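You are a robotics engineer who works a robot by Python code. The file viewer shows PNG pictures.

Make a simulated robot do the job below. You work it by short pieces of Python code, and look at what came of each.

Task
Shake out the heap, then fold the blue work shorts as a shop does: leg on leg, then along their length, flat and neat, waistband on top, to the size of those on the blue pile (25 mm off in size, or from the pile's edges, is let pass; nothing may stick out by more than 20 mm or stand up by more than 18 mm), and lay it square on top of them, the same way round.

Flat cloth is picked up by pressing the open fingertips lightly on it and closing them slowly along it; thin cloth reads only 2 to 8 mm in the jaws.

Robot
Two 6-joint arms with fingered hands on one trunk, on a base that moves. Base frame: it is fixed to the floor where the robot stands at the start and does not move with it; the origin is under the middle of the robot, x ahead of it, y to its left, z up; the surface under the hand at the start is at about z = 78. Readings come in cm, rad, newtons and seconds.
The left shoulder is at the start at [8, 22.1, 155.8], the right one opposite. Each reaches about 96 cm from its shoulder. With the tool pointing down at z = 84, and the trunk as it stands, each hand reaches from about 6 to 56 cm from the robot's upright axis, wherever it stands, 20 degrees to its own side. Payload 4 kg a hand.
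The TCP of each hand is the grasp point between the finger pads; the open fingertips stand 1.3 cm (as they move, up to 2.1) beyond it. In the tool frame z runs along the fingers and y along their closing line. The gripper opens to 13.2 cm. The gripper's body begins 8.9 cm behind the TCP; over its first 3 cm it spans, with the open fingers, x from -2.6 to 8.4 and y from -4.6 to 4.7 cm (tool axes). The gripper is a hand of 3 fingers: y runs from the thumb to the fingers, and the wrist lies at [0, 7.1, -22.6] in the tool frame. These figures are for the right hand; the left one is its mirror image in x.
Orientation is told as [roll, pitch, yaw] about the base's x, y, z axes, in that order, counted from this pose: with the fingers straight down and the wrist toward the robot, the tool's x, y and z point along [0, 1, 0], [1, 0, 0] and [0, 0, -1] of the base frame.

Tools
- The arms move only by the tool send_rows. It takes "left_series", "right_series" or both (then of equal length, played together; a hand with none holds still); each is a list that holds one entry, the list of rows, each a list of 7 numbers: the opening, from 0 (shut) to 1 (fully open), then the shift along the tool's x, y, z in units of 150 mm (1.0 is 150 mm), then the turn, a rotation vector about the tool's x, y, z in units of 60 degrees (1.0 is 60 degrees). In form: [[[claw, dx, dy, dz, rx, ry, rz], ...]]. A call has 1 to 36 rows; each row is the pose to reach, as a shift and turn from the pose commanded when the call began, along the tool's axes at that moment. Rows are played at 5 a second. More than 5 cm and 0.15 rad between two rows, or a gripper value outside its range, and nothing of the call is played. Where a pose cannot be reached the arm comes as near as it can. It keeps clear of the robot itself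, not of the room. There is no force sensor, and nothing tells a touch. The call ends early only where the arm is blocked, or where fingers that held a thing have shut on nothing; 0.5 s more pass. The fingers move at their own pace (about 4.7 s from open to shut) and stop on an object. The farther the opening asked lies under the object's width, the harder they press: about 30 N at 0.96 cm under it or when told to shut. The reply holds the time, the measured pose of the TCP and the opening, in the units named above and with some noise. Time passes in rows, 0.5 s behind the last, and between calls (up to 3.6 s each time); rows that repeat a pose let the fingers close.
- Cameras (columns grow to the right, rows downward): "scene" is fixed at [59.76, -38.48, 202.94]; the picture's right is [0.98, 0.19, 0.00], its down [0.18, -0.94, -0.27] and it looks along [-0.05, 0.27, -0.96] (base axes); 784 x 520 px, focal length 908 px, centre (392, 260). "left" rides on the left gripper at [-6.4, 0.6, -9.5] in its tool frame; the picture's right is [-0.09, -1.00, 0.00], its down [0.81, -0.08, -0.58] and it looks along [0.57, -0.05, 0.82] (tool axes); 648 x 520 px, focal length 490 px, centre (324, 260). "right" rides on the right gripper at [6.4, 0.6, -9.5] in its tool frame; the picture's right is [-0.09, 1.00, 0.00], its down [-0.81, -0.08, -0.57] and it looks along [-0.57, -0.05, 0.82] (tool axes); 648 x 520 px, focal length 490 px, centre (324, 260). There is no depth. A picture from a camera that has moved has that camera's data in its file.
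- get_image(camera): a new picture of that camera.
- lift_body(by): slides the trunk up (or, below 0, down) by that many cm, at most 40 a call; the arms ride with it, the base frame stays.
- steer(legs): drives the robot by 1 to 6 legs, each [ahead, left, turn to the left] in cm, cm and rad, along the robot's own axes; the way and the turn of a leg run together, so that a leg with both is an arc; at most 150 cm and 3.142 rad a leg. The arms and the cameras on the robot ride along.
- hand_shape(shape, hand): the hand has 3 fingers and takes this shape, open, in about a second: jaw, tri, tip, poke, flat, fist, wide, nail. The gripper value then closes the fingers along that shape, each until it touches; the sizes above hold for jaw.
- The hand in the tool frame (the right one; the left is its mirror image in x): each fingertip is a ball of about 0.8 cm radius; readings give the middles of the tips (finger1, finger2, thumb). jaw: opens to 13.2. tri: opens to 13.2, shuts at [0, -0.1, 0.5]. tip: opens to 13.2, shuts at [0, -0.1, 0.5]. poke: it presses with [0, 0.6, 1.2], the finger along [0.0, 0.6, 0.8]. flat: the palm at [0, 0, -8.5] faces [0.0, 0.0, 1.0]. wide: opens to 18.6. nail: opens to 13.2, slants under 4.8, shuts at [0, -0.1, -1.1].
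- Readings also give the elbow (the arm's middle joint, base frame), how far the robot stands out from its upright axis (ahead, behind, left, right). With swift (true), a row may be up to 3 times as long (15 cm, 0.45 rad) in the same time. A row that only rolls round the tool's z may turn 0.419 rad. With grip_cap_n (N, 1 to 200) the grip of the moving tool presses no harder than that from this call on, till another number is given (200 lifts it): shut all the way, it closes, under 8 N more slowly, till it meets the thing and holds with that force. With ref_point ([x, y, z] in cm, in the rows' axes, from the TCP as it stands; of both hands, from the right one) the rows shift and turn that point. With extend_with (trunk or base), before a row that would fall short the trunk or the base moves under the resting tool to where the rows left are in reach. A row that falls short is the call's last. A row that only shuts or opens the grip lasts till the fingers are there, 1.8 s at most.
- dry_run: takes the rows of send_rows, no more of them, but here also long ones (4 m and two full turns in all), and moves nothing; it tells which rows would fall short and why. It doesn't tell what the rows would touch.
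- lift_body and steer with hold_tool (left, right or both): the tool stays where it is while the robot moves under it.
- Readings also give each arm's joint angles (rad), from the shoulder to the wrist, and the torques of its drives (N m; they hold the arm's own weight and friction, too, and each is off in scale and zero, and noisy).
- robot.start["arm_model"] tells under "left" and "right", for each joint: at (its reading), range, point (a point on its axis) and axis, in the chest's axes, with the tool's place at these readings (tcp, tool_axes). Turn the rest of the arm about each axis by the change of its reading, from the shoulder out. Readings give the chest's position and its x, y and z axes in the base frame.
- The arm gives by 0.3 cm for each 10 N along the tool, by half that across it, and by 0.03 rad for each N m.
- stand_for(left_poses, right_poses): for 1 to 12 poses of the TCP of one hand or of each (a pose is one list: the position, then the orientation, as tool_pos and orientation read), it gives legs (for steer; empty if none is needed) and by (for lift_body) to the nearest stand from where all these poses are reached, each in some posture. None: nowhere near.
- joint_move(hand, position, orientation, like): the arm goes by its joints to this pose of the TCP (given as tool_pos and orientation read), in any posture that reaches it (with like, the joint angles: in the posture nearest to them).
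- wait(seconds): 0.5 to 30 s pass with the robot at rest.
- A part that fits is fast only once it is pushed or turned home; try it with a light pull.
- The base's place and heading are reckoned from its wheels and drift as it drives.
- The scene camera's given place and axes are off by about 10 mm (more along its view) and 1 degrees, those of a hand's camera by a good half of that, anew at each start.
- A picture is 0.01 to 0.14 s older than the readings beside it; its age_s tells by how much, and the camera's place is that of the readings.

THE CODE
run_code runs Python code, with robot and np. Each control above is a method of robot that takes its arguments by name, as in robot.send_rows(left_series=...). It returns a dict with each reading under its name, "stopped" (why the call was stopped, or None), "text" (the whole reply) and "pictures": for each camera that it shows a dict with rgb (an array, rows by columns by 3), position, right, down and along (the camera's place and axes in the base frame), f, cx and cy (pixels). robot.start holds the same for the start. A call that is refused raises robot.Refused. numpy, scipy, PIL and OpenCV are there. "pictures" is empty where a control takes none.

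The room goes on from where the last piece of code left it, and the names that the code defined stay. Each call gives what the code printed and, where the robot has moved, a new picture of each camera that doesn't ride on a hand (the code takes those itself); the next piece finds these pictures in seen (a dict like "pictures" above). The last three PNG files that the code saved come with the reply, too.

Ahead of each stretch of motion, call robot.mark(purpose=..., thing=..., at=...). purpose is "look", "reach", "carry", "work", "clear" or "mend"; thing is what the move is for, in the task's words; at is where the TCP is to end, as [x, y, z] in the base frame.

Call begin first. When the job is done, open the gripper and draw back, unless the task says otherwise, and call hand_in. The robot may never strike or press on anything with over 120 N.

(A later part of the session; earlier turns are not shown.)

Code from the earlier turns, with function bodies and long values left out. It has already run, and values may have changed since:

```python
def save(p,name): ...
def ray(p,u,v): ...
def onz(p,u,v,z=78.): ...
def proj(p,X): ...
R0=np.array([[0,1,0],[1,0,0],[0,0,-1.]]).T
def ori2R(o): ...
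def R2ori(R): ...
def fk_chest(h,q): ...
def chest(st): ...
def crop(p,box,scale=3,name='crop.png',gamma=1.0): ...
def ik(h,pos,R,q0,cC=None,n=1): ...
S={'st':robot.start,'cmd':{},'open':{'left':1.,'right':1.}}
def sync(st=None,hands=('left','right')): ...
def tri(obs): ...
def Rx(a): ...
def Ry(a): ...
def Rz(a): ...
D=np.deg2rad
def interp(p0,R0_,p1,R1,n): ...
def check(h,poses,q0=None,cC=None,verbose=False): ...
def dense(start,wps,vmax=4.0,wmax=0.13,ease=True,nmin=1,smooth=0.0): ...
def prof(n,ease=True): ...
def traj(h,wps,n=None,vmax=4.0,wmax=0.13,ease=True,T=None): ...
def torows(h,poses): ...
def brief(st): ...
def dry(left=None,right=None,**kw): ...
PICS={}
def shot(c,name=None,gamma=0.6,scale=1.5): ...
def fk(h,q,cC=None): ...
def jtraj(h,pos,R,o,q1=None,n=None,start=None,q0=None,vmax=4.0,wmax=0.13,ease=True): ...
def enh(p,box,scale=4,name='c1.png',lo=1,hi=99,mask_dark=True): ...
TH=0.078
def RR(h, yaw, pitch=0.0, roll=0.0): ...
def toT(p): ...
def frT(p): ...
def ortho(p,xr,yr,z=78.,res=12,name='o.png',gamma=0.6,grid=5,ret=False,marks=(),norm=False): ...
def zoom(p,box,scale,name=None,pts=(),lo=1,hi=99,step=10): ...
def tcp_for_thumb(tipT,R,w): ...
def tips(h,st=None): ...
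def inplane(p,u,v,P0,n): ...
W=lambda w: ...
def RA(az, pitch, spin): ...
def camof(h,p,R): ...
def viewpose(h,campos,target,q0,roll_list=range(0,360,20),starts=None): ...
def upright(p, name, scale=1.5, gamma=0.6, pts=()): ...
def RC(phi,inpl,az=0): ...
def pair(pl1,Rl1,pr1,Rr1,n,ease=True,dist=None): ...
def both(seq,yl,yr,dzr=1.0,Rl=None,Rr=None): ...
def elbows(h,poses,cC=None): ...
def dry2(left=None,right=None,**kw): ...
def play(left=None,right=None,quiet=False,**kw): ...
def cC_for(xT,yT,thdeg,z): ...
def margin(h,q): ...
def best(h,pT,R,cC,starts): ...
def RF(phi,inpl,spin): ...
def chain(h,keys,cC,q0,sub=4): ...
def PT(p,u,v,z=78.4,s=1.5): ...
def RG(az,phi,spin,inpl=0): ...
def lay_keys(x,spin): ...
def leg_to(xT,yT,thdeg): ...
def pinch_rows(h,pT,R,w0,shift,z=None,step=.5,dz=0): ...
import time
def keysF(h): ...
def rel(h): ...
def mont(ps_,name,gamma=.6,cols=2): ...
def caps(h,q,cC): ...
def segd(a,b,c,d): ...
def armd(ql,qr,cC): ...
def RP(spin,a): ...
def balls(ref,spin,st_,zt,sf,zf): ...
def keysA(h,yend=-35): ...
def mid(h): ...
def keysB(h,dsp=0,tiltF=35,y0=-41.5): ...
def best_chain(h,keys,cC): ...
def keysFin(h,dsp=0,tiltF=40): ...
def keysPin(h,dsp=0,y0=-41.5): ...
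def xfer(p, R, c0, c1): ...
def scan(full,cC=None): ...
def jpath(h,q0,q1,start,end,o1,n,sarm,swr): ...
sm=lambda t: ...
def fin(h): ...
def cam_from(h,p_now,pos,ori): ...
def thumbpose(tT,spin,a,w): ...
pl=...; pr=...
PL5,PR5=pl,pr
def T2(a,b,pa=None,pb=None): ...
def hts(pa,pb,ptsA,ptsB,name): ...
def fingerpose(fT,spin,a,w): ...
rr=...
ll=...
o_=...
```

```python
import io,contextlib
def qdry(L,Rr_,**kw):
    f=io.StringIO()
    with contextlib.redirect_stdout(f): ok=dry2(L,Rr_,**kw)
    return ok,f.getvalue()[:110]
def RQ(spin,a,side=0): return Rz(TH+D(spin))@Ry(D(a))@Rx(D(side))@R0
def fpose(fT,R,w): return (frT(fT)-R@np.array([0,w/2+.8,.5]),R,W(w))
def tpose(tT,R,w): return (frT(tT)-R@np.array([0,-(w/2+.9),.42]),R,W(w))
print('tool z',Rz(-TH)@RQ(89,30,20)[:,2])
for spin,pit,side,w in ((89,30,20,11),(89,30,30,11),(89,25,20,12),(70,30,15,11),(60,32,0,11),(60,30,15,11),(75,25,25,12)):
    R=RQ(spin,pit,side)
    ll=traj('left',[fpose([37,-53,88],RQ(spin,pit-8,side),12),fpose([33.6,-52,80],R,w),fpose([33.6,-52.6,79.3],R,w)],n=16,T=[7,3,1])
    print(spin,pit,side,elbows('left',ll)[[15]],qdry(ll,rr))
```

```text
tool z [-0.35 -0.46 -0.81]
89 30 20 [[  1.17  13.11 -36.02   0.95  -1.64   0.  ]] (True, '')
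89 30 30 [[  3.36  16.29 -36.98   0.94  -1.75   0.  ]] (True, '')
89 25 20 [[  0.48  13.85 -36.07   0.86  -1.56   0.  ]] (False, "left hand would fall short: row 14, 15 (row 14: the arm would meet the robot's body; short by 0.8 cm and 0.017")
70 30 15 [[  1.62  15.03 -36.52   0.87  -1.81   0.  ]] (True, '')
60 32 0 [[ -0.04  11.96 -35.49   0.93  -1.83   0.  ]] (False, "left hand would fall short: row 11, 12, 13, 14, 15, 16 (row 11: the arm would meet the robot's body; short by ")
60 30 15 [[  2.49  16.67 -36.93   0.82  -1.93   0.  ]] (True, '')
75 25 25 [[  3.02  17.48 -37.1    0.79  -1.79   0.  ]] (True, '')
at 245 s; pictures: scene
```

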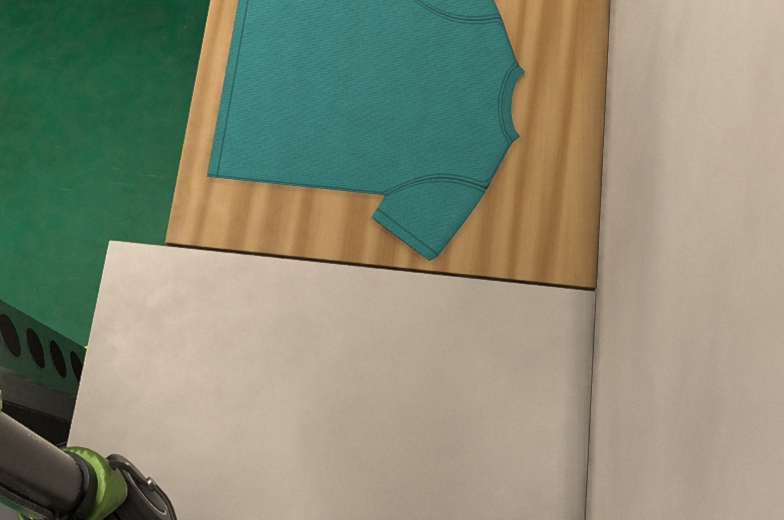

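```python
for sp in (75,79,83,89): print(sp,np.round(Rz(-TH)@RQ(sp,32,20)[:,0],2))
sp=min(np.arange(70,110,1),key=lambda s_:abs((Rz(-TH)@RQ(s_,32,20)[:,0])[1]-0.02)); RL=RQ(sp,32,20); print(sp)
ll=traj('left',[fpose([37,-53,88],RQ(sp,24,20),12),fpose([33.3,-51.8,80.2],RL,11),fpose([33.3,-52.5,79.35],RL,11)],n=16,T=[7,3,1])
push=[fpose([33.3,-52.5-3.9*s_,79.35],RL,11) for s_ in prof(8,True)]
print(qdry(ll+push,rr),check('left',ll+push))
robot.mark(purpose='mend',thing='blue pile (lower pair back into line)',at=list(map(float,push[-1][0])))
if dry2(ll+push,rr):
    play(ll,rr); print(tips('left')); print(tips('right'))
    pl=shot('left','l1'); pr=shot('right','r1')
```

```text
75 [-0.86  0.42  0.29]
79 [-0.89  0.36  0.29]
83 [-0.91  0.29  0.29]
89 [-0.94  0.2   0.29]
100
(False, "left hand would fall short: row 18, 19, 20, 21, 22, 23, 24 (row 18: the arm would meet the robot's body; short") (array([ 0.84, -0.45,  0.  ,  1.86,  1.32, -1.34,  1.77]), np.float64(0.0), np.float64(0.1))
left hand would fall short: row 18, 19, 20, 21, 22, 23, 24 (row 18: the arm would meet the robot's body; short by 0.5 cm and 0.0 rad; the last pose is in reach with the trunk moved by 10.0 cm; with extend_with the robot looks for a place from which the rows are in reach)
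left fingertips at the last pose, as now bent (base frame): [[38.6, -52.8, 78.3], [36.3, -52.9, 79.1], [40.6, -65.1, 86.8]]
right fingertips at the last pose, as now bent (base frame): [[38.0, -71.7, 84.9], [40.4, -71.5, 84.9], [40.3, -85.4, 79.4]]
at 245 s; pictures: scene
```

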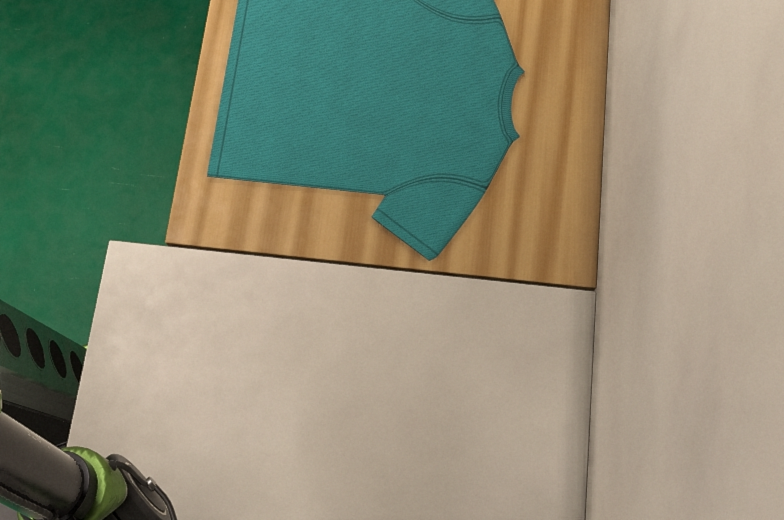

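```python
RL=RQ(83,32,24); ex=Rz(-TH)@RL[:,0]; print(ex)
lowf=lambda p:np.array(p)+1.2*ex   # mid-point of the two fingers from the leading (far) one
ll=traj('left',[fpose([37,-53,88],RQ(83,24,22),12),fpose(lowf([33.9,-51.8,79.8]),RL,11),fpose(lowf([33.9,-52.5,78.95]),RL,11)],n=16,T=[7,3,1])
push=[fpose(lowf([33.9,-52.5-3.9*s_,78.95]),RL,11) for s_ in prof(8,True)]
robot.mark(purpose='mend',thing='blue pile (lower pair back into line)',at=list(map(float,push[-1][0])))
if dry2(ll+push,rr):
    play(ll,rr); print(tips('left')); print(tips('right'))
    pl=shot('left','l1'); pr=shot('right','r1')
```

```text
[-0.88  0.33  0.34]
t 248.2 stopped None base [-0.72, -39.59, -1.055] chest z 142.05
  left [36.85, -54.5, 83.14] [0.421, 0.552, 1.531] w 11.07 q [ 0.96 -0.35  0.    1.78  1.26 -1.8   1.73]
  right [39.75, -78.63, 82.53] [-0.002, -0.386, 1.653] w 9.2 q [-0.66  0.7   0.    0.69 -0.29 -1.26 -1.97]
[[ 33.83 -52.48  78.88]
 [ 31.85 -51.68  79.82]
 [ 31.62 -62.83  86.08]]
[[ 32.3  -76.37  83.92]
 [ 34.69 -76.43  84.05]
 [ 33.46 -86.49  80.13]]
at 249 s; pictures: scene, l1.png, r1.png
```

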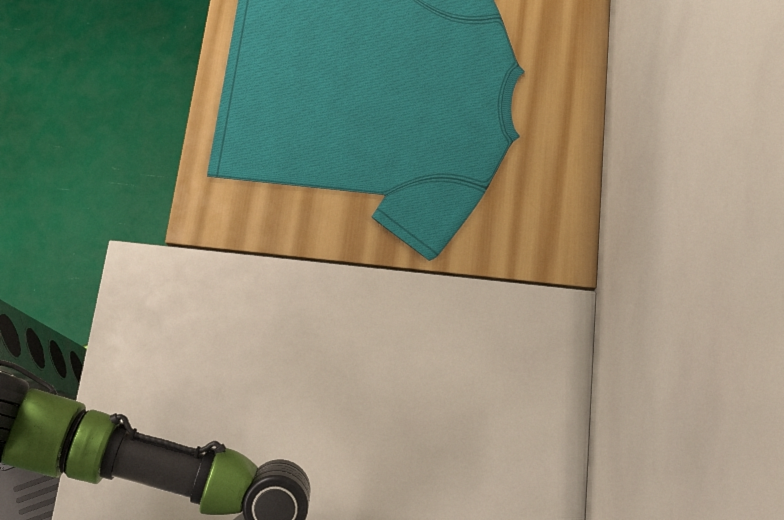

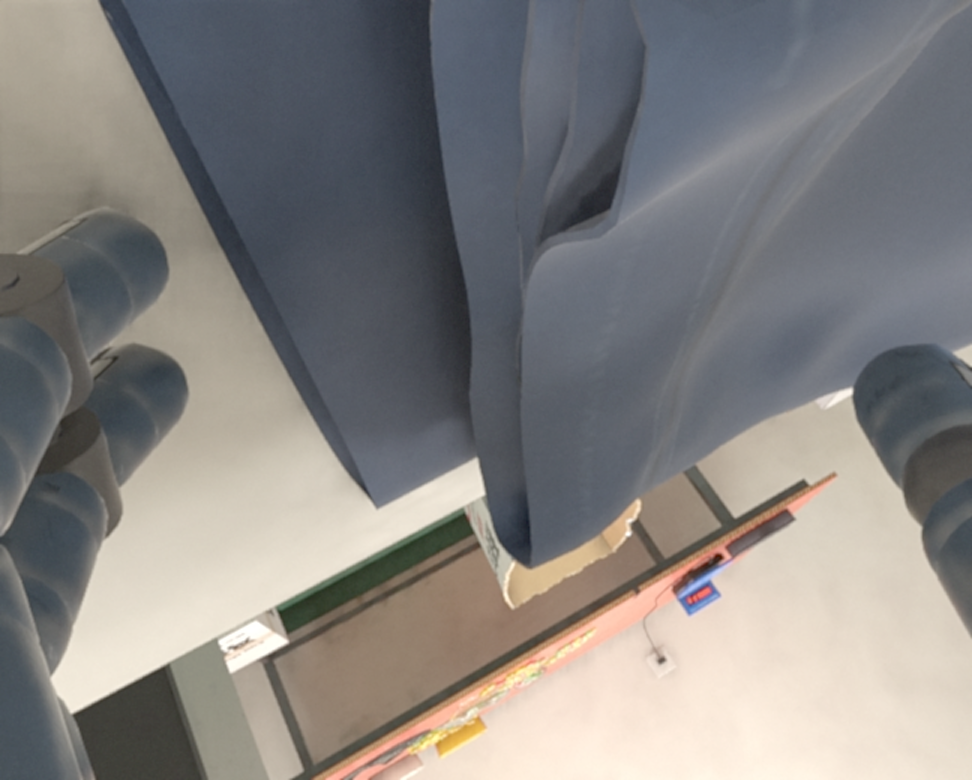

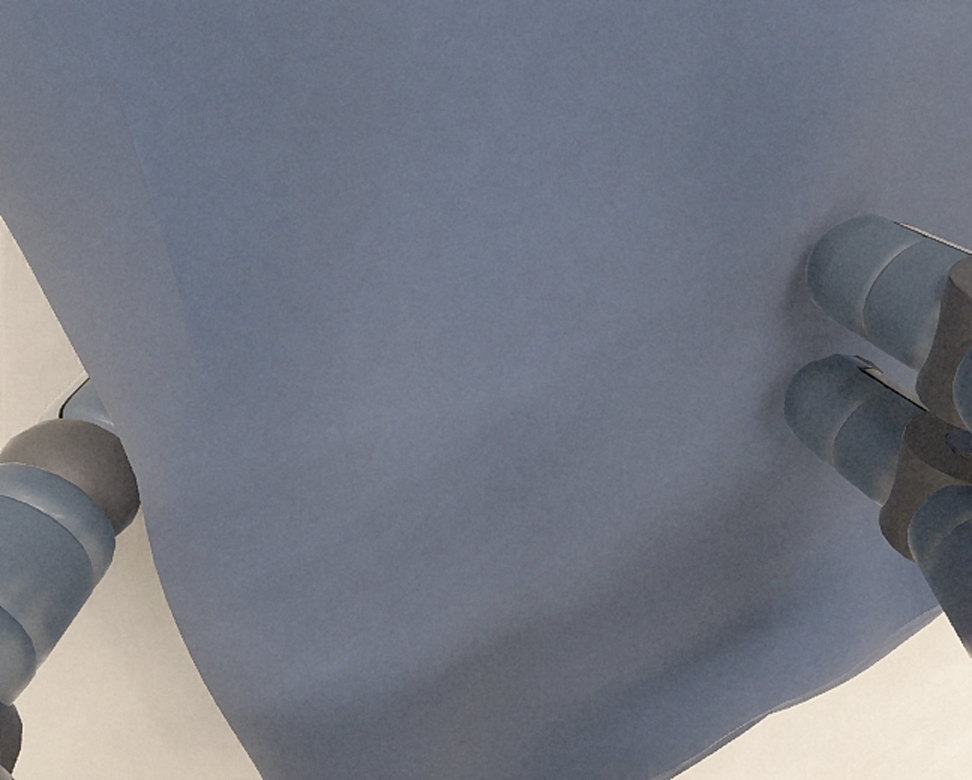

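```python
PL6=pl
play(left=push); print(tips('left')); print(tips('right'))
pl=shot('left','l1'); pr=shot('right','r1')
print('lower rim',PT(PL6,377,506,79.3),PT(PL6,112,0,79.3))
```

```text
t 252.9 stopped None base [-0.72, -39.59, -1.055] chest z 142.05
  left [37.13, -58.21, 83.07] [0.421, 0.545, 1.524] w 11.07 q [ 0.81 -0.32  0.    1.76  1.29 -1.66  1.78]
  right [39.78, -78.67, 82.5] [-0.002, -0.387, 1.653] w 7.46 q [-0.66  0.7   0.    0.69 -0.29 -1.26 -1.97]
[[ 33.87 -56.25  78.93]
 [ 31.88 -55.37  79.78]
 [ 31.57 -66.56  85.97]]
[[ 32.31 -77.24  83.58]
 [ 34.69 -77.32  83.72]
 [ 33.51 -85.83  80.28]]
lower rim [ 19.44 -54.96  79.3 ] [ 37.45 -54.68  79.3 ]
at 253 s; pictures: scene, l1.png, r1.png
```

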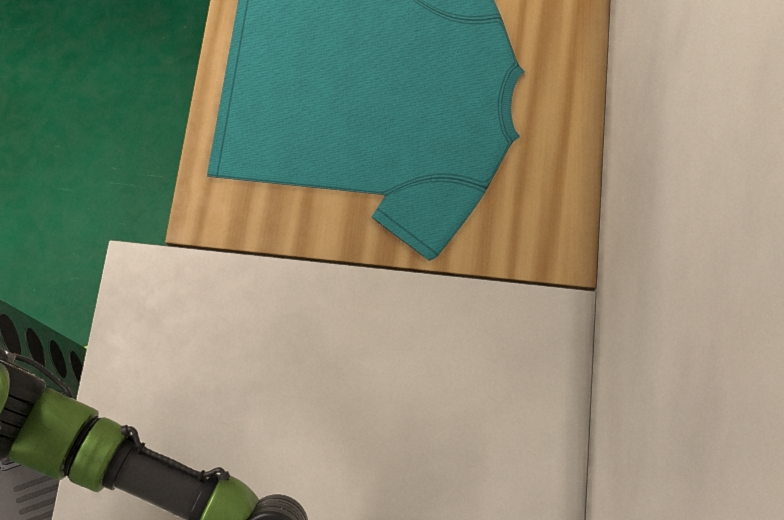

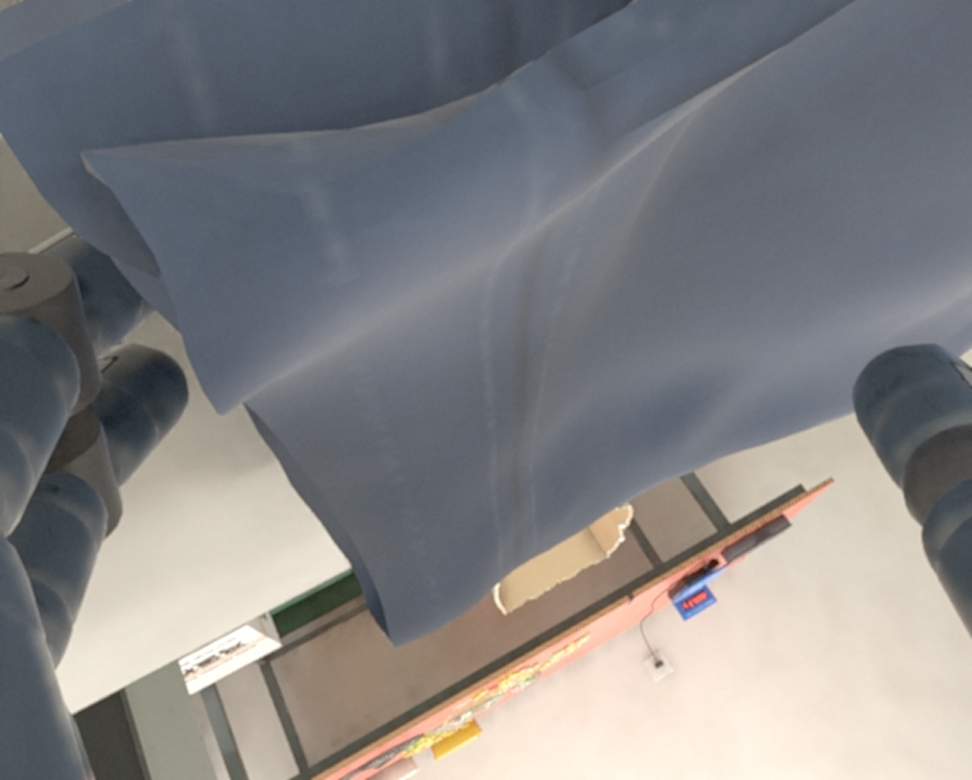

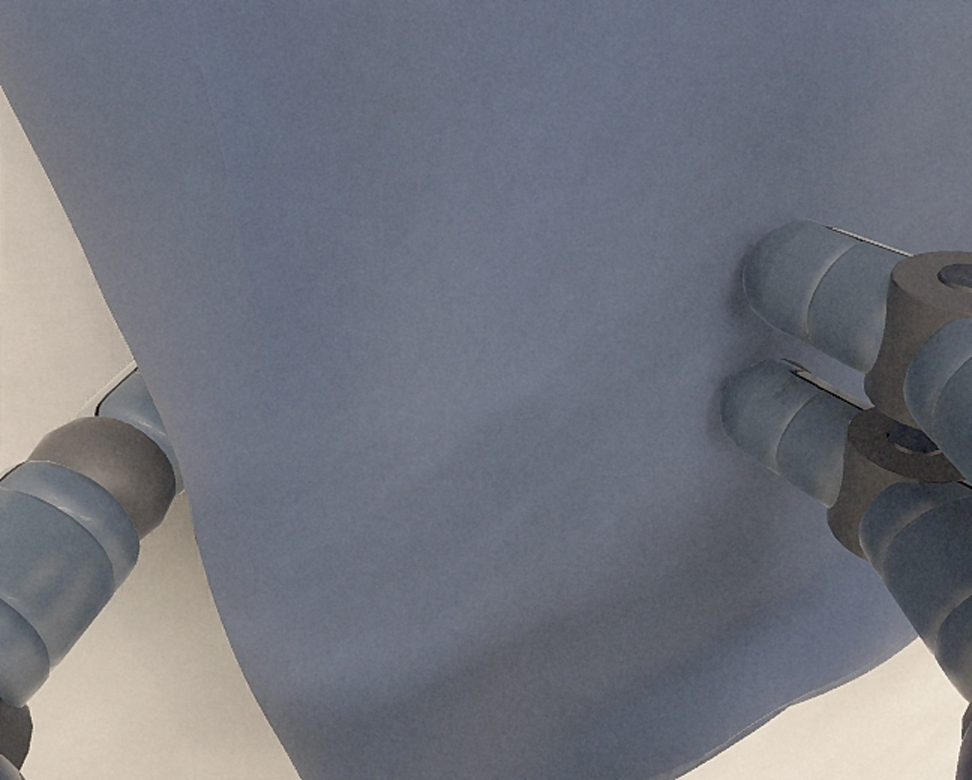

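```python
PL7=pl
print('corner',T2((137,278),(82,152),PL5,PL7)); print('crest',T2((135,340),(222,413),PL5,PL7),T2((615,222),(222,413),PL6,PL7)); print('near rim',T2((177,557),(397,644),PL5,PL7),T2((531,565),(397,644),PL6,PL7))
print('crest seam',T2((232,318),(535,235),PL5,PL7))
print('bottom layer rim',PT(PL6,432,20,81),PT(PL6,470,300,80.8),PT(PL6,480,450,81))
def keysS(h):
    x,side=(37.8,10) if h=='left' else (23.6,-10)
    R=lambda a:RQ(89,a,side)
    low=[([x,-58.5,82.3],R(22)),([x,-57.5,81.3],R(45)),([x,-62,92],R(45))]
    high=[([x,-62,108],R(45)),([x,-61,128.5],R(55)),([x,-73,118],R(45)),([x,-84,106],R(35)),([x,-73,96],R(42))]
    return low,high
res=[]; t0=time.time()
for bx in (-3.8,):
 for by in (-24,-17,-10):
  for hd in (-50,-65,-78):
    r_={}
    for cz in (142,150,158.3):
        cC=cC_for(bx,by,hd,cz)
        for nm,i in (('low',0),('high',1)):
            if nm=='high' and cz<158: continue
            out={h:chain(h,keysS(h)[i],cC,[.3,-.2,0,1.9,.6,-1.2,2.2] if h=='left' else [-.9,.2,0,1.5,-.9,-1.2,-1.4],sub=1) for h in ('left','right')}
            d=min(armd(a,b_,cC) for a,b_ in zip(out['left'][1],out['right'][1]))
            r_[nm+str(int(cz))]=(round(float(out['left'][0]),2),round(float(out['right'][0]),2),round(float(d),1))
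    print(bx,by,hd,r_)
print(time.time()-t0)
```

```text
corner (array([ 37.67, -57.7 ,  81.09]), [[-3.4, 4.7], [-0.2, -28.3]])
crest (array([ 35.88, -57.92,  83.39]), [[-7.3, 3.2], [15.5, -28.0]]) (array([ 37.42, -57.75,  84.7 ]), [[-0.1, -0.2], [0.1, 0.3]])
near rim (array([ 22.18, -57.83,  83.74]), [[-6.3, 2.2], [6.9, -11.2]]) (array([ 24.7 , -57.53,  84.49]), [[-0.1, -0.2], [0.1, 0.2]])
crest seam (array([ 36.47, -61.99,  82.84]), [[-8.9, 10.8], [11.5, -55.7]])
bottom layer rim [ 37.12 -57.78  81.  ] [ 30.96 -58.12  80.8 ] [ 24.09 -58.03  81.  ]
-3.8 -24 -50 {'low142': (0.84, 0.36, 5.3), 'low150': (0.68, 0.4, 6.4), 'low158': (-1.04, -2.44, 7.5), 'high158': (0.39, 0.45, 6.2)}
-3.8 -24 -65 {'low142': (0.72, 0.48, 2.8), 'low150': (0.82, 0.23, 4.8), 'low158': (0.09, -3.98, 6.2), 'high158': (0.26, 0.54, 4.4)}
-3.8 -24 -78 {'low142': (0.65, 0.51, -0.6), 'low150': (0.69, -0.41, 1.6), 'low158': (0.25, -5.26, 4.0), 'high158': (0.2, 0.46, 1.0)}
-3.8 -17 -50 {'low142': (0.84, 0.55, 7.3), 'low150': (0.48, 0.53, 8.1), 'low158': (-2.84, -2.23, 8.3), 'high158': (-0.56, 0.47, 7.9)}
-3.8 -17 -65 {'low142': (0.84, 0.64, 6.0), 'low150': (0.69, 0.24, 7.1), 'low158': (-0.95, -4.07, 8.1), 'high158': (0.39, 0.58, 6.9)}
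-3.8 -17 -78 {'low142': (0.74, 0.63, 3.6), 'low150': (0.79, -0.68, 5.4), 'low158': (-0.05, -5.68, 6.6), 'high158': (0.29, 0.23, 5.2)}
-3.8 -10 -50 {'low142': (0.72, 0.74, 8.6), 'low150': (0.04, 0.51, 8.6), 'low158': (-5.26, -2.5, 6.9), 'high158': (-5.21, 0.49, 6.0)}
-3.8 -10 -65 {'low142': (0.81, 0.75, 7.9), 'low150': (0.48, 0.12, 8.6), 'low158': (-2.84, -4.66, 8.6), 'high158': (-0.52, 0.36, 8.2)}
-3.8 -10 -78 {'low142': (0.85, 0.54, 6.5), 'low150': (0.65, -1.47, 7.5), 'low158': (-1.38, -6.63, 8.9), 'high158': (0.42, -1.11, 7.3)}
3.253025770187378
at 253 s; pictures: none, as the robot has not moved
```

```python
def keysAll(h,ptop=55):
    x,side=(37.8,10) if h=='left' else (23.6,-10)
    R=lambda a:RQ(89,a,side)
    return [([x,-57,95],R(22)),([x,-58.5,82.3],R(22)),([x,-57.5,81.3],R(45)),([x,-62,100],R(45)),([x,-62,128.5],R(ptop)),([x,-73,118],R(45)),([x,-84.5,106],R(35)),([x,-73,96],R(42)),([x,-59.5,82.6],R(45)),([x,-54,83],R(45))]
def emulate(keys,cC,sub=2):
    cN=chest(S['st']); tr={}
    for h in keys:
        P=[(frT(p),R) for p,R in keys[h]]; out=[P[0]]
        for a,b_ in zip(P[:-1],P[1:]): out+=interp(a[0],a[1],b_[0],b_[1],sub)
        tr[h]=[(*xfer(p,R,cC,cN),S['open'][h]*0+.2) for p,R in out]
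    f=io.StringIO()
    with contextlib.redirect_stdout(f): ok=dry2(tr['left'],tr['right'])
    return ok,[l[:130] for l in f.getvalue().split('\n') if 'short' in l]
for by,hd in ((-24,-50),(-22,-55),(-20,-60),(-26,-45)):
  for cz in (147,151):
    cC=cC_for(-3.8,by,hd,cz); ks={h:keysAll(h) for h in ('left','right')}
    out={h:chain(h,ks[h],cC,[.3,-.2,0,1.9,.6,-1.2,2.2] if h=='left' else [-.9,.2,0,1.5,-.9,-1.2,-1.4],sub=1) for h in ks}
    d=min(armd(a,b_,cC) for a,b_ in zip(out['left'][1],out['right'][1]))
    print(by,hd,cz,round(float(out['left'][0]),2),round(float(out['right'][0]),2),round(float(d),1),emulate(ks,cC))
print(np.round(out['left'][1],2)); print(np.round(out['right'][1],2))
```

```text
-24 -50 147 0.24 0.29 4.5 (True, [])
-24 -50 151 0.29 0.32 5.7 (True, [])
-22 -55 147 0.23 0.36 4.7 (True, [])
-22 -55 151 0.28 0.35 5.8 (True, [])
-20 -60 147 0.22 0.41 4.9 (True, [])
-20 -60 151 0.27 0.25 5.9 (True, [])
-26 -45 147 0.26 0.21 4.1 (True, [])
-26 -45 151 0.31 0.24 5.5 (True, [])
[[-0.03 -0.07  0.    1.73  0.95 -1.06  2.18]
 [-0.06  0.04  0.    1.24  1.19 -0.84  1.78]
 [ 0.08  0.04  0.    0.95  1.82 -1.07  1.08]
 [-0.01 -0.08  0.    1.68  1.45 -0.93  1.8 ]
 [ 0.02  0.09  0.    2.26  1.18 -1.08  2.52]
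 [-0.19  0.22  0.    1.85  1.01 -0.93  2.43]
 [-0.33  0.5   0.    1.19  1.02 -0.71  2.22]
 [-0.2   0.18  0.    1.29  1.48 -0.73  1.7 ]
 [ 0.04  0.05  0.    0.99  1.82 -1.02  1.12]
 [ 0.17 -0.05  0.    1.12  1.73 -1.13  1.18]]
[[-0.94 -0.11  0.    1.78 -1.1  -1.64 -1.47]
 [-0.9  -0.05  0.    1.33 -1.11 -1.43 -1.14]
 [-1.09  0.15  0.    0.82 -1.39 -1.68 -0.83]
 [-0.97 -0.1   0.    1.7  -1.49 -1.64 -1.48]
 [-1.01  0.1   0.    2.25 -1.71 -1.58 -2.25]
 [-0.64 -0.02  0.    2.15 -1.36 -1.4  -2.04]
 [-0.28  0.02  0.    1.84 -1.09 -1.09 -1.92]
 [-0.63 -0.1   0.    1.61 -1.45 -1.29 -1.42]
 [-1.04  0.1   0.    0.93 -1.43 -1.65 -0.9 ]
 [-1.18  0.14  0.    0.89 -1.35 -1.77 -0.88]]
at 253 s; pictures: scene
```

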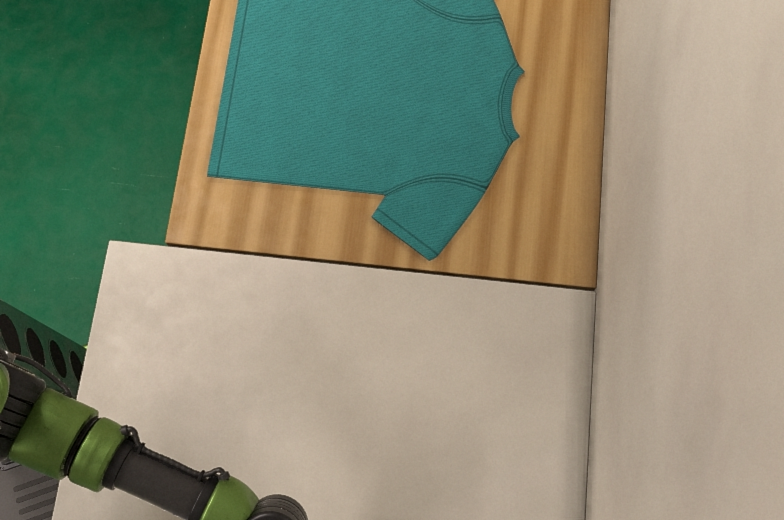

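```python
PS=(-3.8,-24,-55,150.); cS=cC_for(PS[0],PS[1],PS[2],142.05); cN=chest(S['st'])
S['open']['right']=W(7.5)
endp={h:xfer(frT([x,-55,93]),RQ(89,18,side),cS,cN) for h,x,side in (('left',41,8),('right',21,-8))}
print({h:toT(endp[h][0]) for h in endp})
L=traj('left',[fpose(lowf([33.9,-53.5,79.4]),RL,11),fpose(lowf([35,-53,84]),RQ(83,28,22),11),(frT([37,-63,91]),RQ(82,22,14),W(10)),(*endp['left'],W(9))],n=17,T=[2,2,4,5])
Rr_=traj('right',[thumbpose([33.5,-86.6,80.3],90,-26,8.6),thumbpose([33.3,-89.5,80.8],90,-24,9),thumbpose([31,-90,86],90,-15,9),(frT([23,-81,92]),RQ(84,4,-5),W(9)),(*endp['right'],W(9))],n=17,T=[1.5,2,2.5,4,3])
o_,q_=scan({'left':L,'right':Rr_}); print(np.round(o_.T,2))
robot.mark(purpose='reach',thing='blue work shorts (waistband, to lay the length fold anew)',at=list(map(float,frT([30.7,-57.5,81.5]))))
if dry2(L,Rr_):
    play(L,Rr_)
    st=robot.lift_body(by=8); sync(st)
    st=robot.steer(legs=[leg_to(*PS[:3])]); sync(st); brief(st)
    b=st['robot x, y, heading']; print(toT([b[0],b[1],0]),np.degrees(b[2]-TH)); print({h:toT(S['cmd'][h][0]) for h in ('left','right')})
    pl=shot('left','l1'); pr=shot('right','r1')
```

```text
{'left': array([ 35.  , -77.36,  92.89]), 'right': array([ 15.3 , -73.9 ,  92.93])}
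[[17.05 18.42 20.37 21.74 22.93 22.42 21.33 20.29 18.55 16.64 14.41 12.53 10.97 10.37 10.88  9.17  8.17]
 [ 0.    0.    0.    0.    0.    0.    0.    0.    0.    0.    0.    0.    0.    0.    0.    0.    0.  ]
 [ 0.02  0.03  0.02  0.03  0.03  0.05  0.05  0.05  0.08  0.08  0.08  0.08  0.07  0.07  0.07  0.06  0.03]
 [82.65 82.83 83.03 83.21 83.46 84.95 86.45 87.89 88.77 89.66 90.54 91.43 91.87 92.19 92.51 92.76 92.89]]
t 257.3 stopped None base [-0.72, -39.59, -1.055] chest z 142.05
  left [40.88, -74.5, 92.85] [0.145, 0.314, 1.459] w 9.18 q [ 0.22 -0.08  0.    1.99  0.83 -1.28  2.35]
  right [20.98, -72.61, 92.91] [-0.14, 0.311, 1.456] w 8.98 q [-1.02 -0.06  0.    1.96 -1.03 -1.71 -1.72]
t 261.1 stopped None base [-2.2, -24.15, -0.874] chest z 150.09
  left [45.08, -51.34, 100.76] [0.143, 0.311, 1.634] w 9.18 q [ 0.22 -0.08  0.    1.98  0.83 -1.29  2.35]
  right [25.05, -53.02, 100.85] [-0.14, 0.309, 1.632] w 8.98 q [-1.02 -0.06  0.    1.96 -1.03 -1.71 -1.72]
[ -4.08 -23.91   0.  ] -54.54558209645437
{'left': array([ 40.94, -54.7 , 100.76]), 'right': array([ 20.84, -54.81, 100.85])}
at 261 s; pictures: scene, l1.png, r1.png
```

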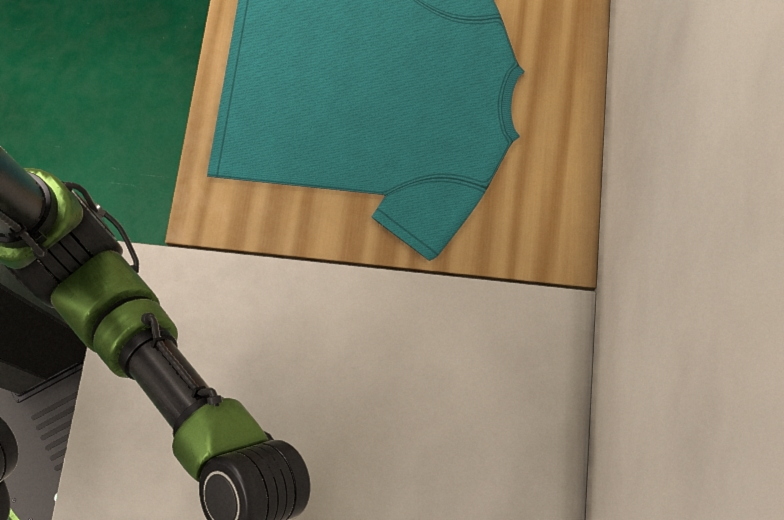

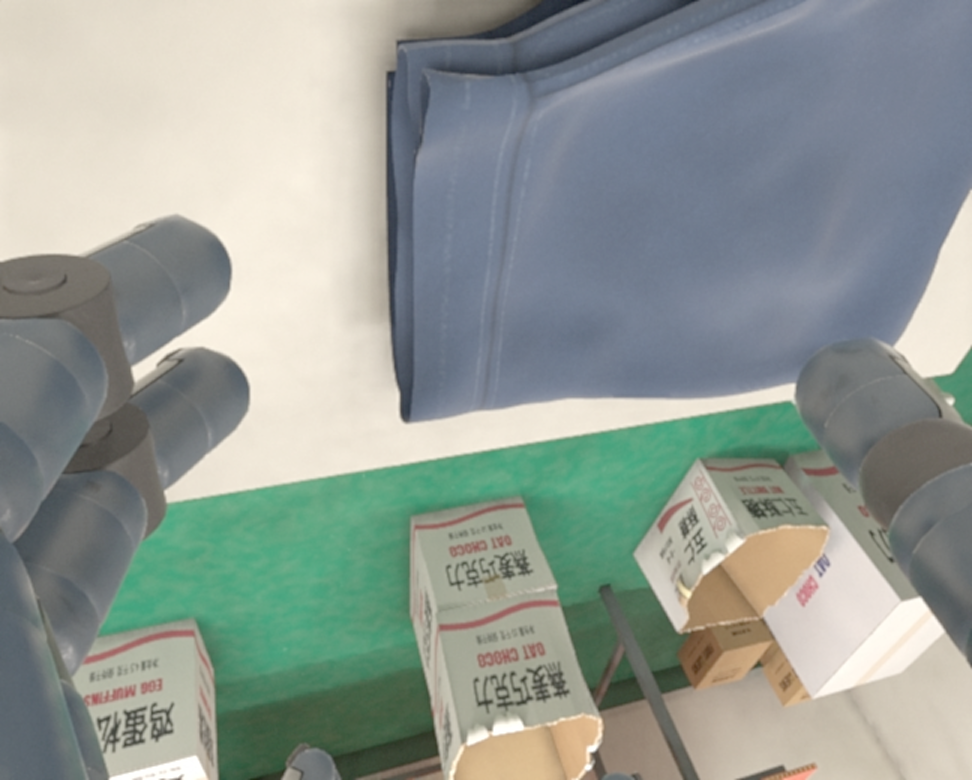

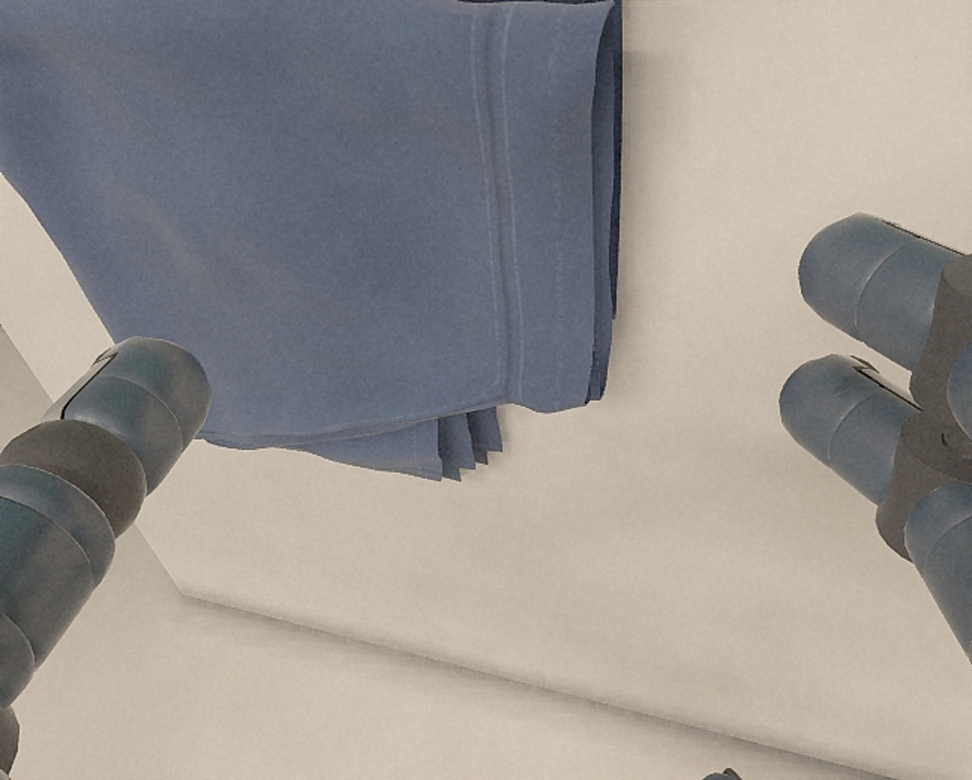

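```python
PL8,PR8=pl,pr
print('wall',PT(pr,185,595,78),PT(pr,860,775,78),'table end',PT(pr,0,325,78),'table edge',PT(pl,170,503,78),PT(pl,790,402,78))
print('lower rim R',PT(pr,623,5,79.3),PT(pr,617,318,79.3),'L',PT(pl,388,72,79.3))
print('lower legs',PT(pr,502,451,79),PT(pr,488,463,78.8),'top legs',PT(pr,475,468,80.3),PT(pr,461,479,80.1),'mine',PT(pr,442,479,81.6))
print('mine near rim',T2((408,421),(612,5)),'bottom far corner',T2((398,42),(602,399)),'top far corner',T2((425,69),(587,404)),'crest',T2((419,150),(594,346)))
print('rim R top',PT(pr,597,50,83),PT(pr,590,150,82.3),PT(pr,593,280,82.5),'rim R bottom',PT(pr,614,50,81),PT(pr,609,200,81),PT(pr,612,320,81))
zoom(pr,(340,0,440,330),3,'z1.png'); zoom(pl,(230,0,380,300),3,'z2.png')
```

```text
wall [  82.12 -104.47   78.  ] [ 85.35 -34.65  78.  ] table end [  43.65 -103.71   78.  ] table edge [ 12.18 -44.2   78.  ] [ 11.09 -88.52  78.  ]
lower rim R [ 21.82 -56.31  79.3 ] [ 36.37 -56.37  79.3 ] L [ 37.47 -57.48  79.3 ]
lower legs [ 48.21 -63.67  79.  ] [ 49.87 -64.86  78.8 ] top legs [ 48.75 -65.16  80.3 ] [ 50.38 -66.41  80.1 ] mine [ 48.76 -66.97  81.6 ]
mine near rim (array([ 20.93, -56.88,  82.59]), [[-9.3, 0.6], [-14.5, 1.8]]) bottom far corner (array([ 39.56, -56.96,  82.04]), [[-6.4, -0.2], [-4.3, 0.1]]) top far corner (array([ 39.02, -57.6 ,  83.11]), [[-8.0, -0.2], [-5.6, 0.3]]) crest (array([ 35.76, -57.45,  82.51]), [[-9.4, -0.1], [-7.6, 0.4]])
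rim R top [ 22.14 -56.58  83.  ] [ 26.06 -57.01  82.3 ] [ 31.92 -56.92  82.5 ] rim R bottom [ 22.83 -56.34  81.  ] [ 28.87 -56.5   81.  ] [ 35.19 -56.33  81.  ]
at 261 s; pictures: z1.png, z2.png
```

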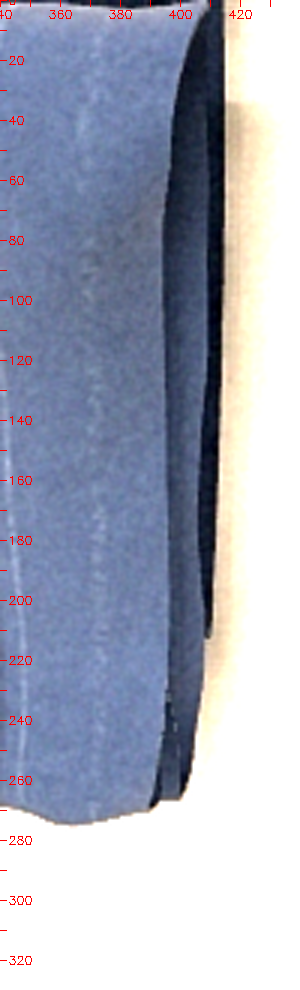

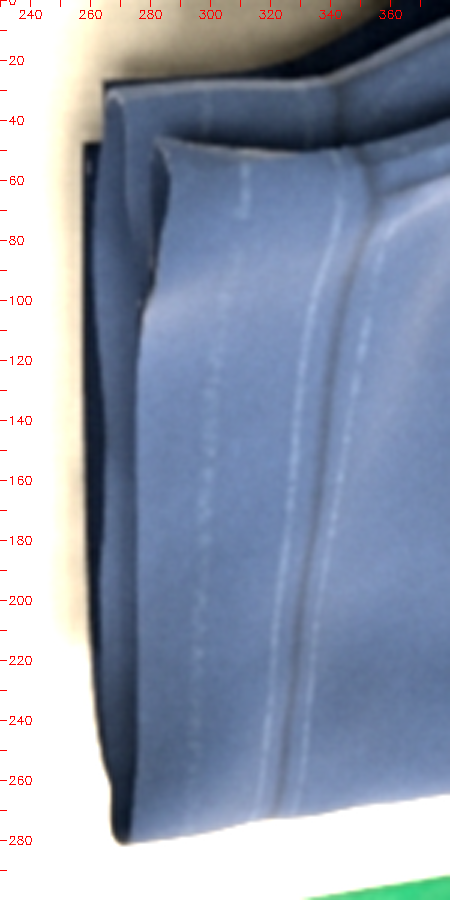

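```python
def toolpt(u,v,x):
    o=np.array([6.4,.6,-9.5]); d=np.array([-.09,1,0])*(u/1.5-324)/490+np.array([-.81,-.08,-.57])*(v/1.5-260)/490+np.array([-.57,-.05,.82])
    return np.round(o+d*(x-o[0])/d[0],2)
print('tip1 w1.5',toolpt(585,300,1.2),'knuckle1',toolpt(730,281,2.2),'knuckle2',toolpt(965,425,2.3))
print('tip1 w5.8',toolpt(745,272,1.2),'knuckle1',toolpt(920,277,2.2))
print('tip1 w0.9',toolpt(530,295,1.2),'knuckle1',toolpt(688,283,2.2),'knuckle2',toolpt(945,425,2.3))
```

```text
tip1 w1.5 [1.2  1.62 0.08] knuckle1 [ 2.2   3.17 -1.58] knuckle2 [ 2.3   4.27 -4.63]
tip1 w5.8 [1.2  4.08 0.55] knuckle1 [ 2.2   5.26 -1.85]
tip1 w0.9 [1.2  0.82 0.37] knuckle1 [ 2.2   2.68 -1.55] knuckle2 [ 2.3   4.12 -4.61]
at 261 s; pictures: none, as the robot has not moved
```

```python
def rimpose(x,yt,zt,yf,zf,side,spin=88.5):
    d=np.hypot(yf-yt,zt-zf); a=np.degrees(np.arctan2(zt-zf,yf-yt))-np.degrees(.08/d); w=d-1.7
    return tpose([x,yt,zt],RQ(spin,a,side),w)
RIM={'left':(37.0,37.9,-61.5,-58.6,-55.5,8),'right':(23.7,23.4,-61.6,-58.1,-55.2,-8)}
rows={}; drag={}
for h,(x0,x1,y0,y1,yf,sd) in RIM.items():
    p,R,o=rimpose(x0,y0,82.1,yf,79.1,sd); print(h,toT(p),o*13.18)
    rows[h]=traj(h,[(p+frT([0,1,6]),R,o+.03),(p+frT([0,.4,2]),R,o),(p,R,o)],n=11,T=[5,2,2])
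    drag[h]=[rimpose(x0+(x1-x0)*s_,y0+(y1-y0)*s_,82.1,yf,79.1+.45*s_,sd) for s_ in np.linspace(0,1,8)[1:]]
o_,q_=scan({h:rows[h]+drag[h] for h in rows}); print(np.round(o_[:,0],1),o_[:,1].max())
if dry2(rows['left']+drag['left'],rows['right']+drag['right']):
    play(rows['left'],rows['right']); print(tips('left')); print(tips('right'))
    pl=shot('left','l1'); pr=shot('right','r1')
```

```text
left [ 37.14 -58.26  80.99] 5.008203932499369
right [ 23.73 -58.17  80.99] 5.368238818828916
[7.9 7.2 6.7 6.2 5.4 4.8 5.  5.2 5.3 5.4 5.5 5.4 5.4 5.3 5.2 5.1 5.1 5.2] 1.7011315102550382e-08
t 263.8 stopped None base [-2.2, -24.16, -0.874] chest z 150.1
  left [41.55, -55.06, 81.29] [0.136, 0.461, 1.623] w 5.14 q [ 0.12 -0.07  0.    1.32  1.3  -0.82  1.64]
  right [28.18, -55.97, 81.28] [-0.145, 0.433, 1.62] w 5.38 q [-0.99  0.09  0.    1.16 -1.18 -1.38 -1.15]
[[ 38.34 -55.5   79.27]
 [ 35.95 -55.3   79.56]
 [ 37.06 -61.4   82.48]]
[[ 22.68 -55.11  79.22]
 [ 25.1  -54.98  79.45]
 [ 23.72 -61.48  82.46]]
at 264 s; pictures: scene, l1.png, r1.png
```

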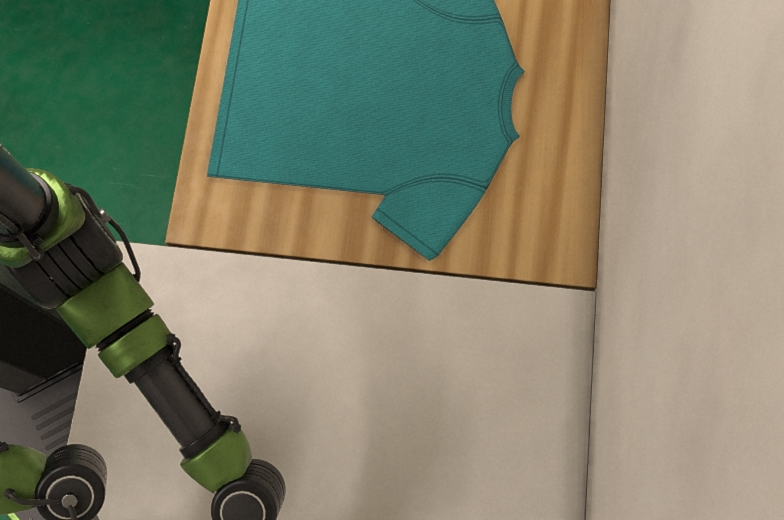

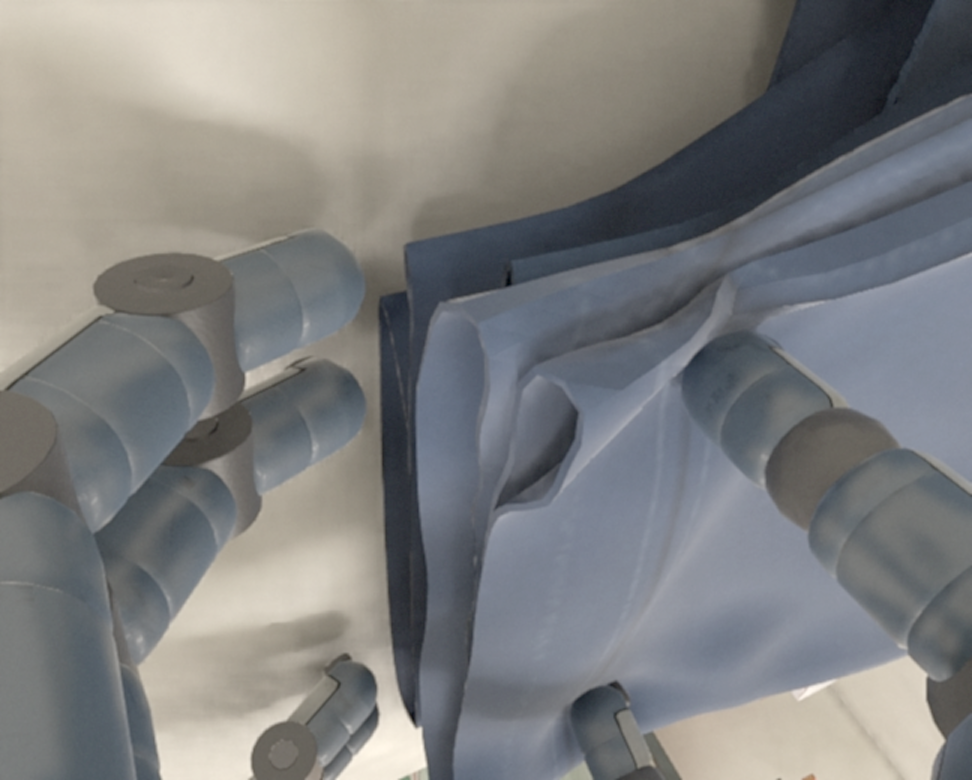

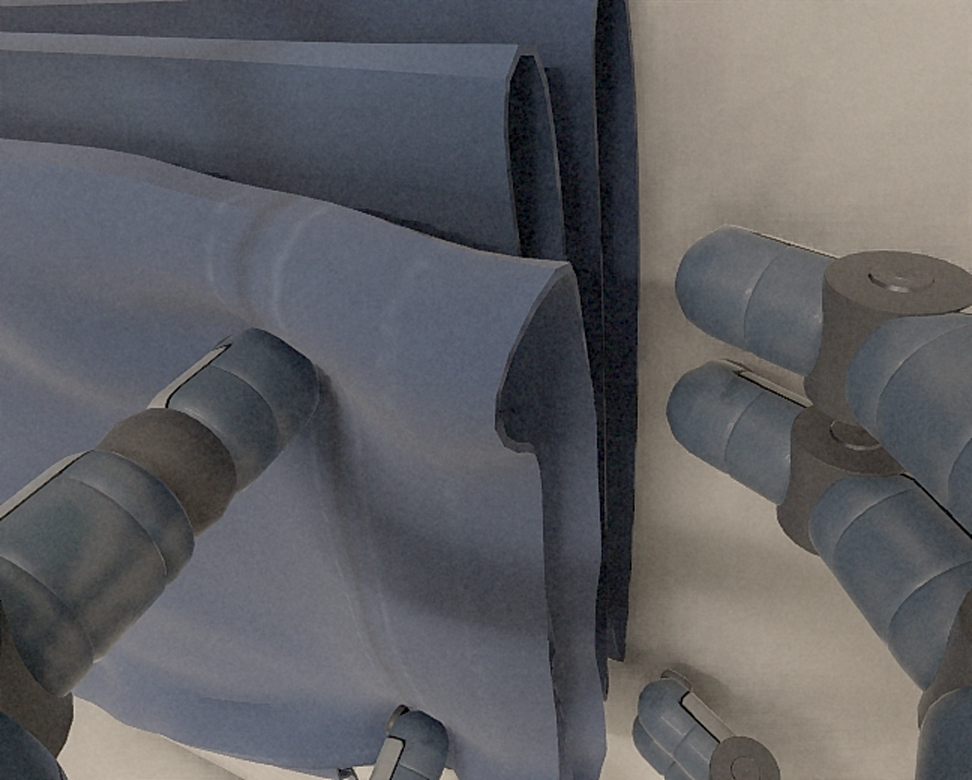

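```python
print('top corner',PT(pr,520,45,80.6),'mine',PT(pr,568,262,82.3),'lower',PT(pr,630,5,78.7),'L top far',PT(pl,510,265,80.6),'L lower far',PT(pl,406,245,79.3))
drag={h:[rimpose(x0+(x1-x0)*s_,y0+(y1-y0)*s_,82.22,yf,79.1+.45*s_,sd) for s_ in np.linspace(0,1,8)[1:]] for h,(x0,x1,y0,y1,yf,sd) in RIM.items()}
robot.mark(purpose='reach',thing='blue work shorts (pinch the waistband)',at=list(map(float,frT([30.7,-57.2,81.6]))))
play(drag['left'][:4],drag['right'][:4]); print(tips('left')); print(tips('right'))
pl=shot('left','l1'); pr=shot('right','r1')
```

```text
top corner [ 19.06 -57.4   80.6 ] mine [ 20.76 -56.29  82.3 ] lower [ 19.19 -56.64  78.7 ] L top far [ 38.67 -58.73  80.6 ] L lower far [ 38.49 -57.56  79.3 ]
t 265.2 stopped None base [-2.19, -24.17, -0.874] chest z 150.1
  left [42.01, -54.33, 81.53] [0.141, 0.574, 1.621] w 2.96 q [ 0.2  -0.08  0.    1.28  1.49 -0.9   1.44]
  right [27.93, -55.06, 81.37] [-0.145, 0.569, 1.621] w 3.65 q [-1.07  0.12  0.    1.04 -1.29 -1.48 -1.05]
[[ 38.82 -56.36  80.28]
 [ 36.42 -56.36  80.78]
 [ 37.59 -59.34  82.47]]
[[ 22.47 -55.44  79.72]
 [ 24.85 -55.44  80.1 ]
 [ 23.52 -59.46  82.62]]
at 265 s; pictures: scene, l1.png, r1.png
```

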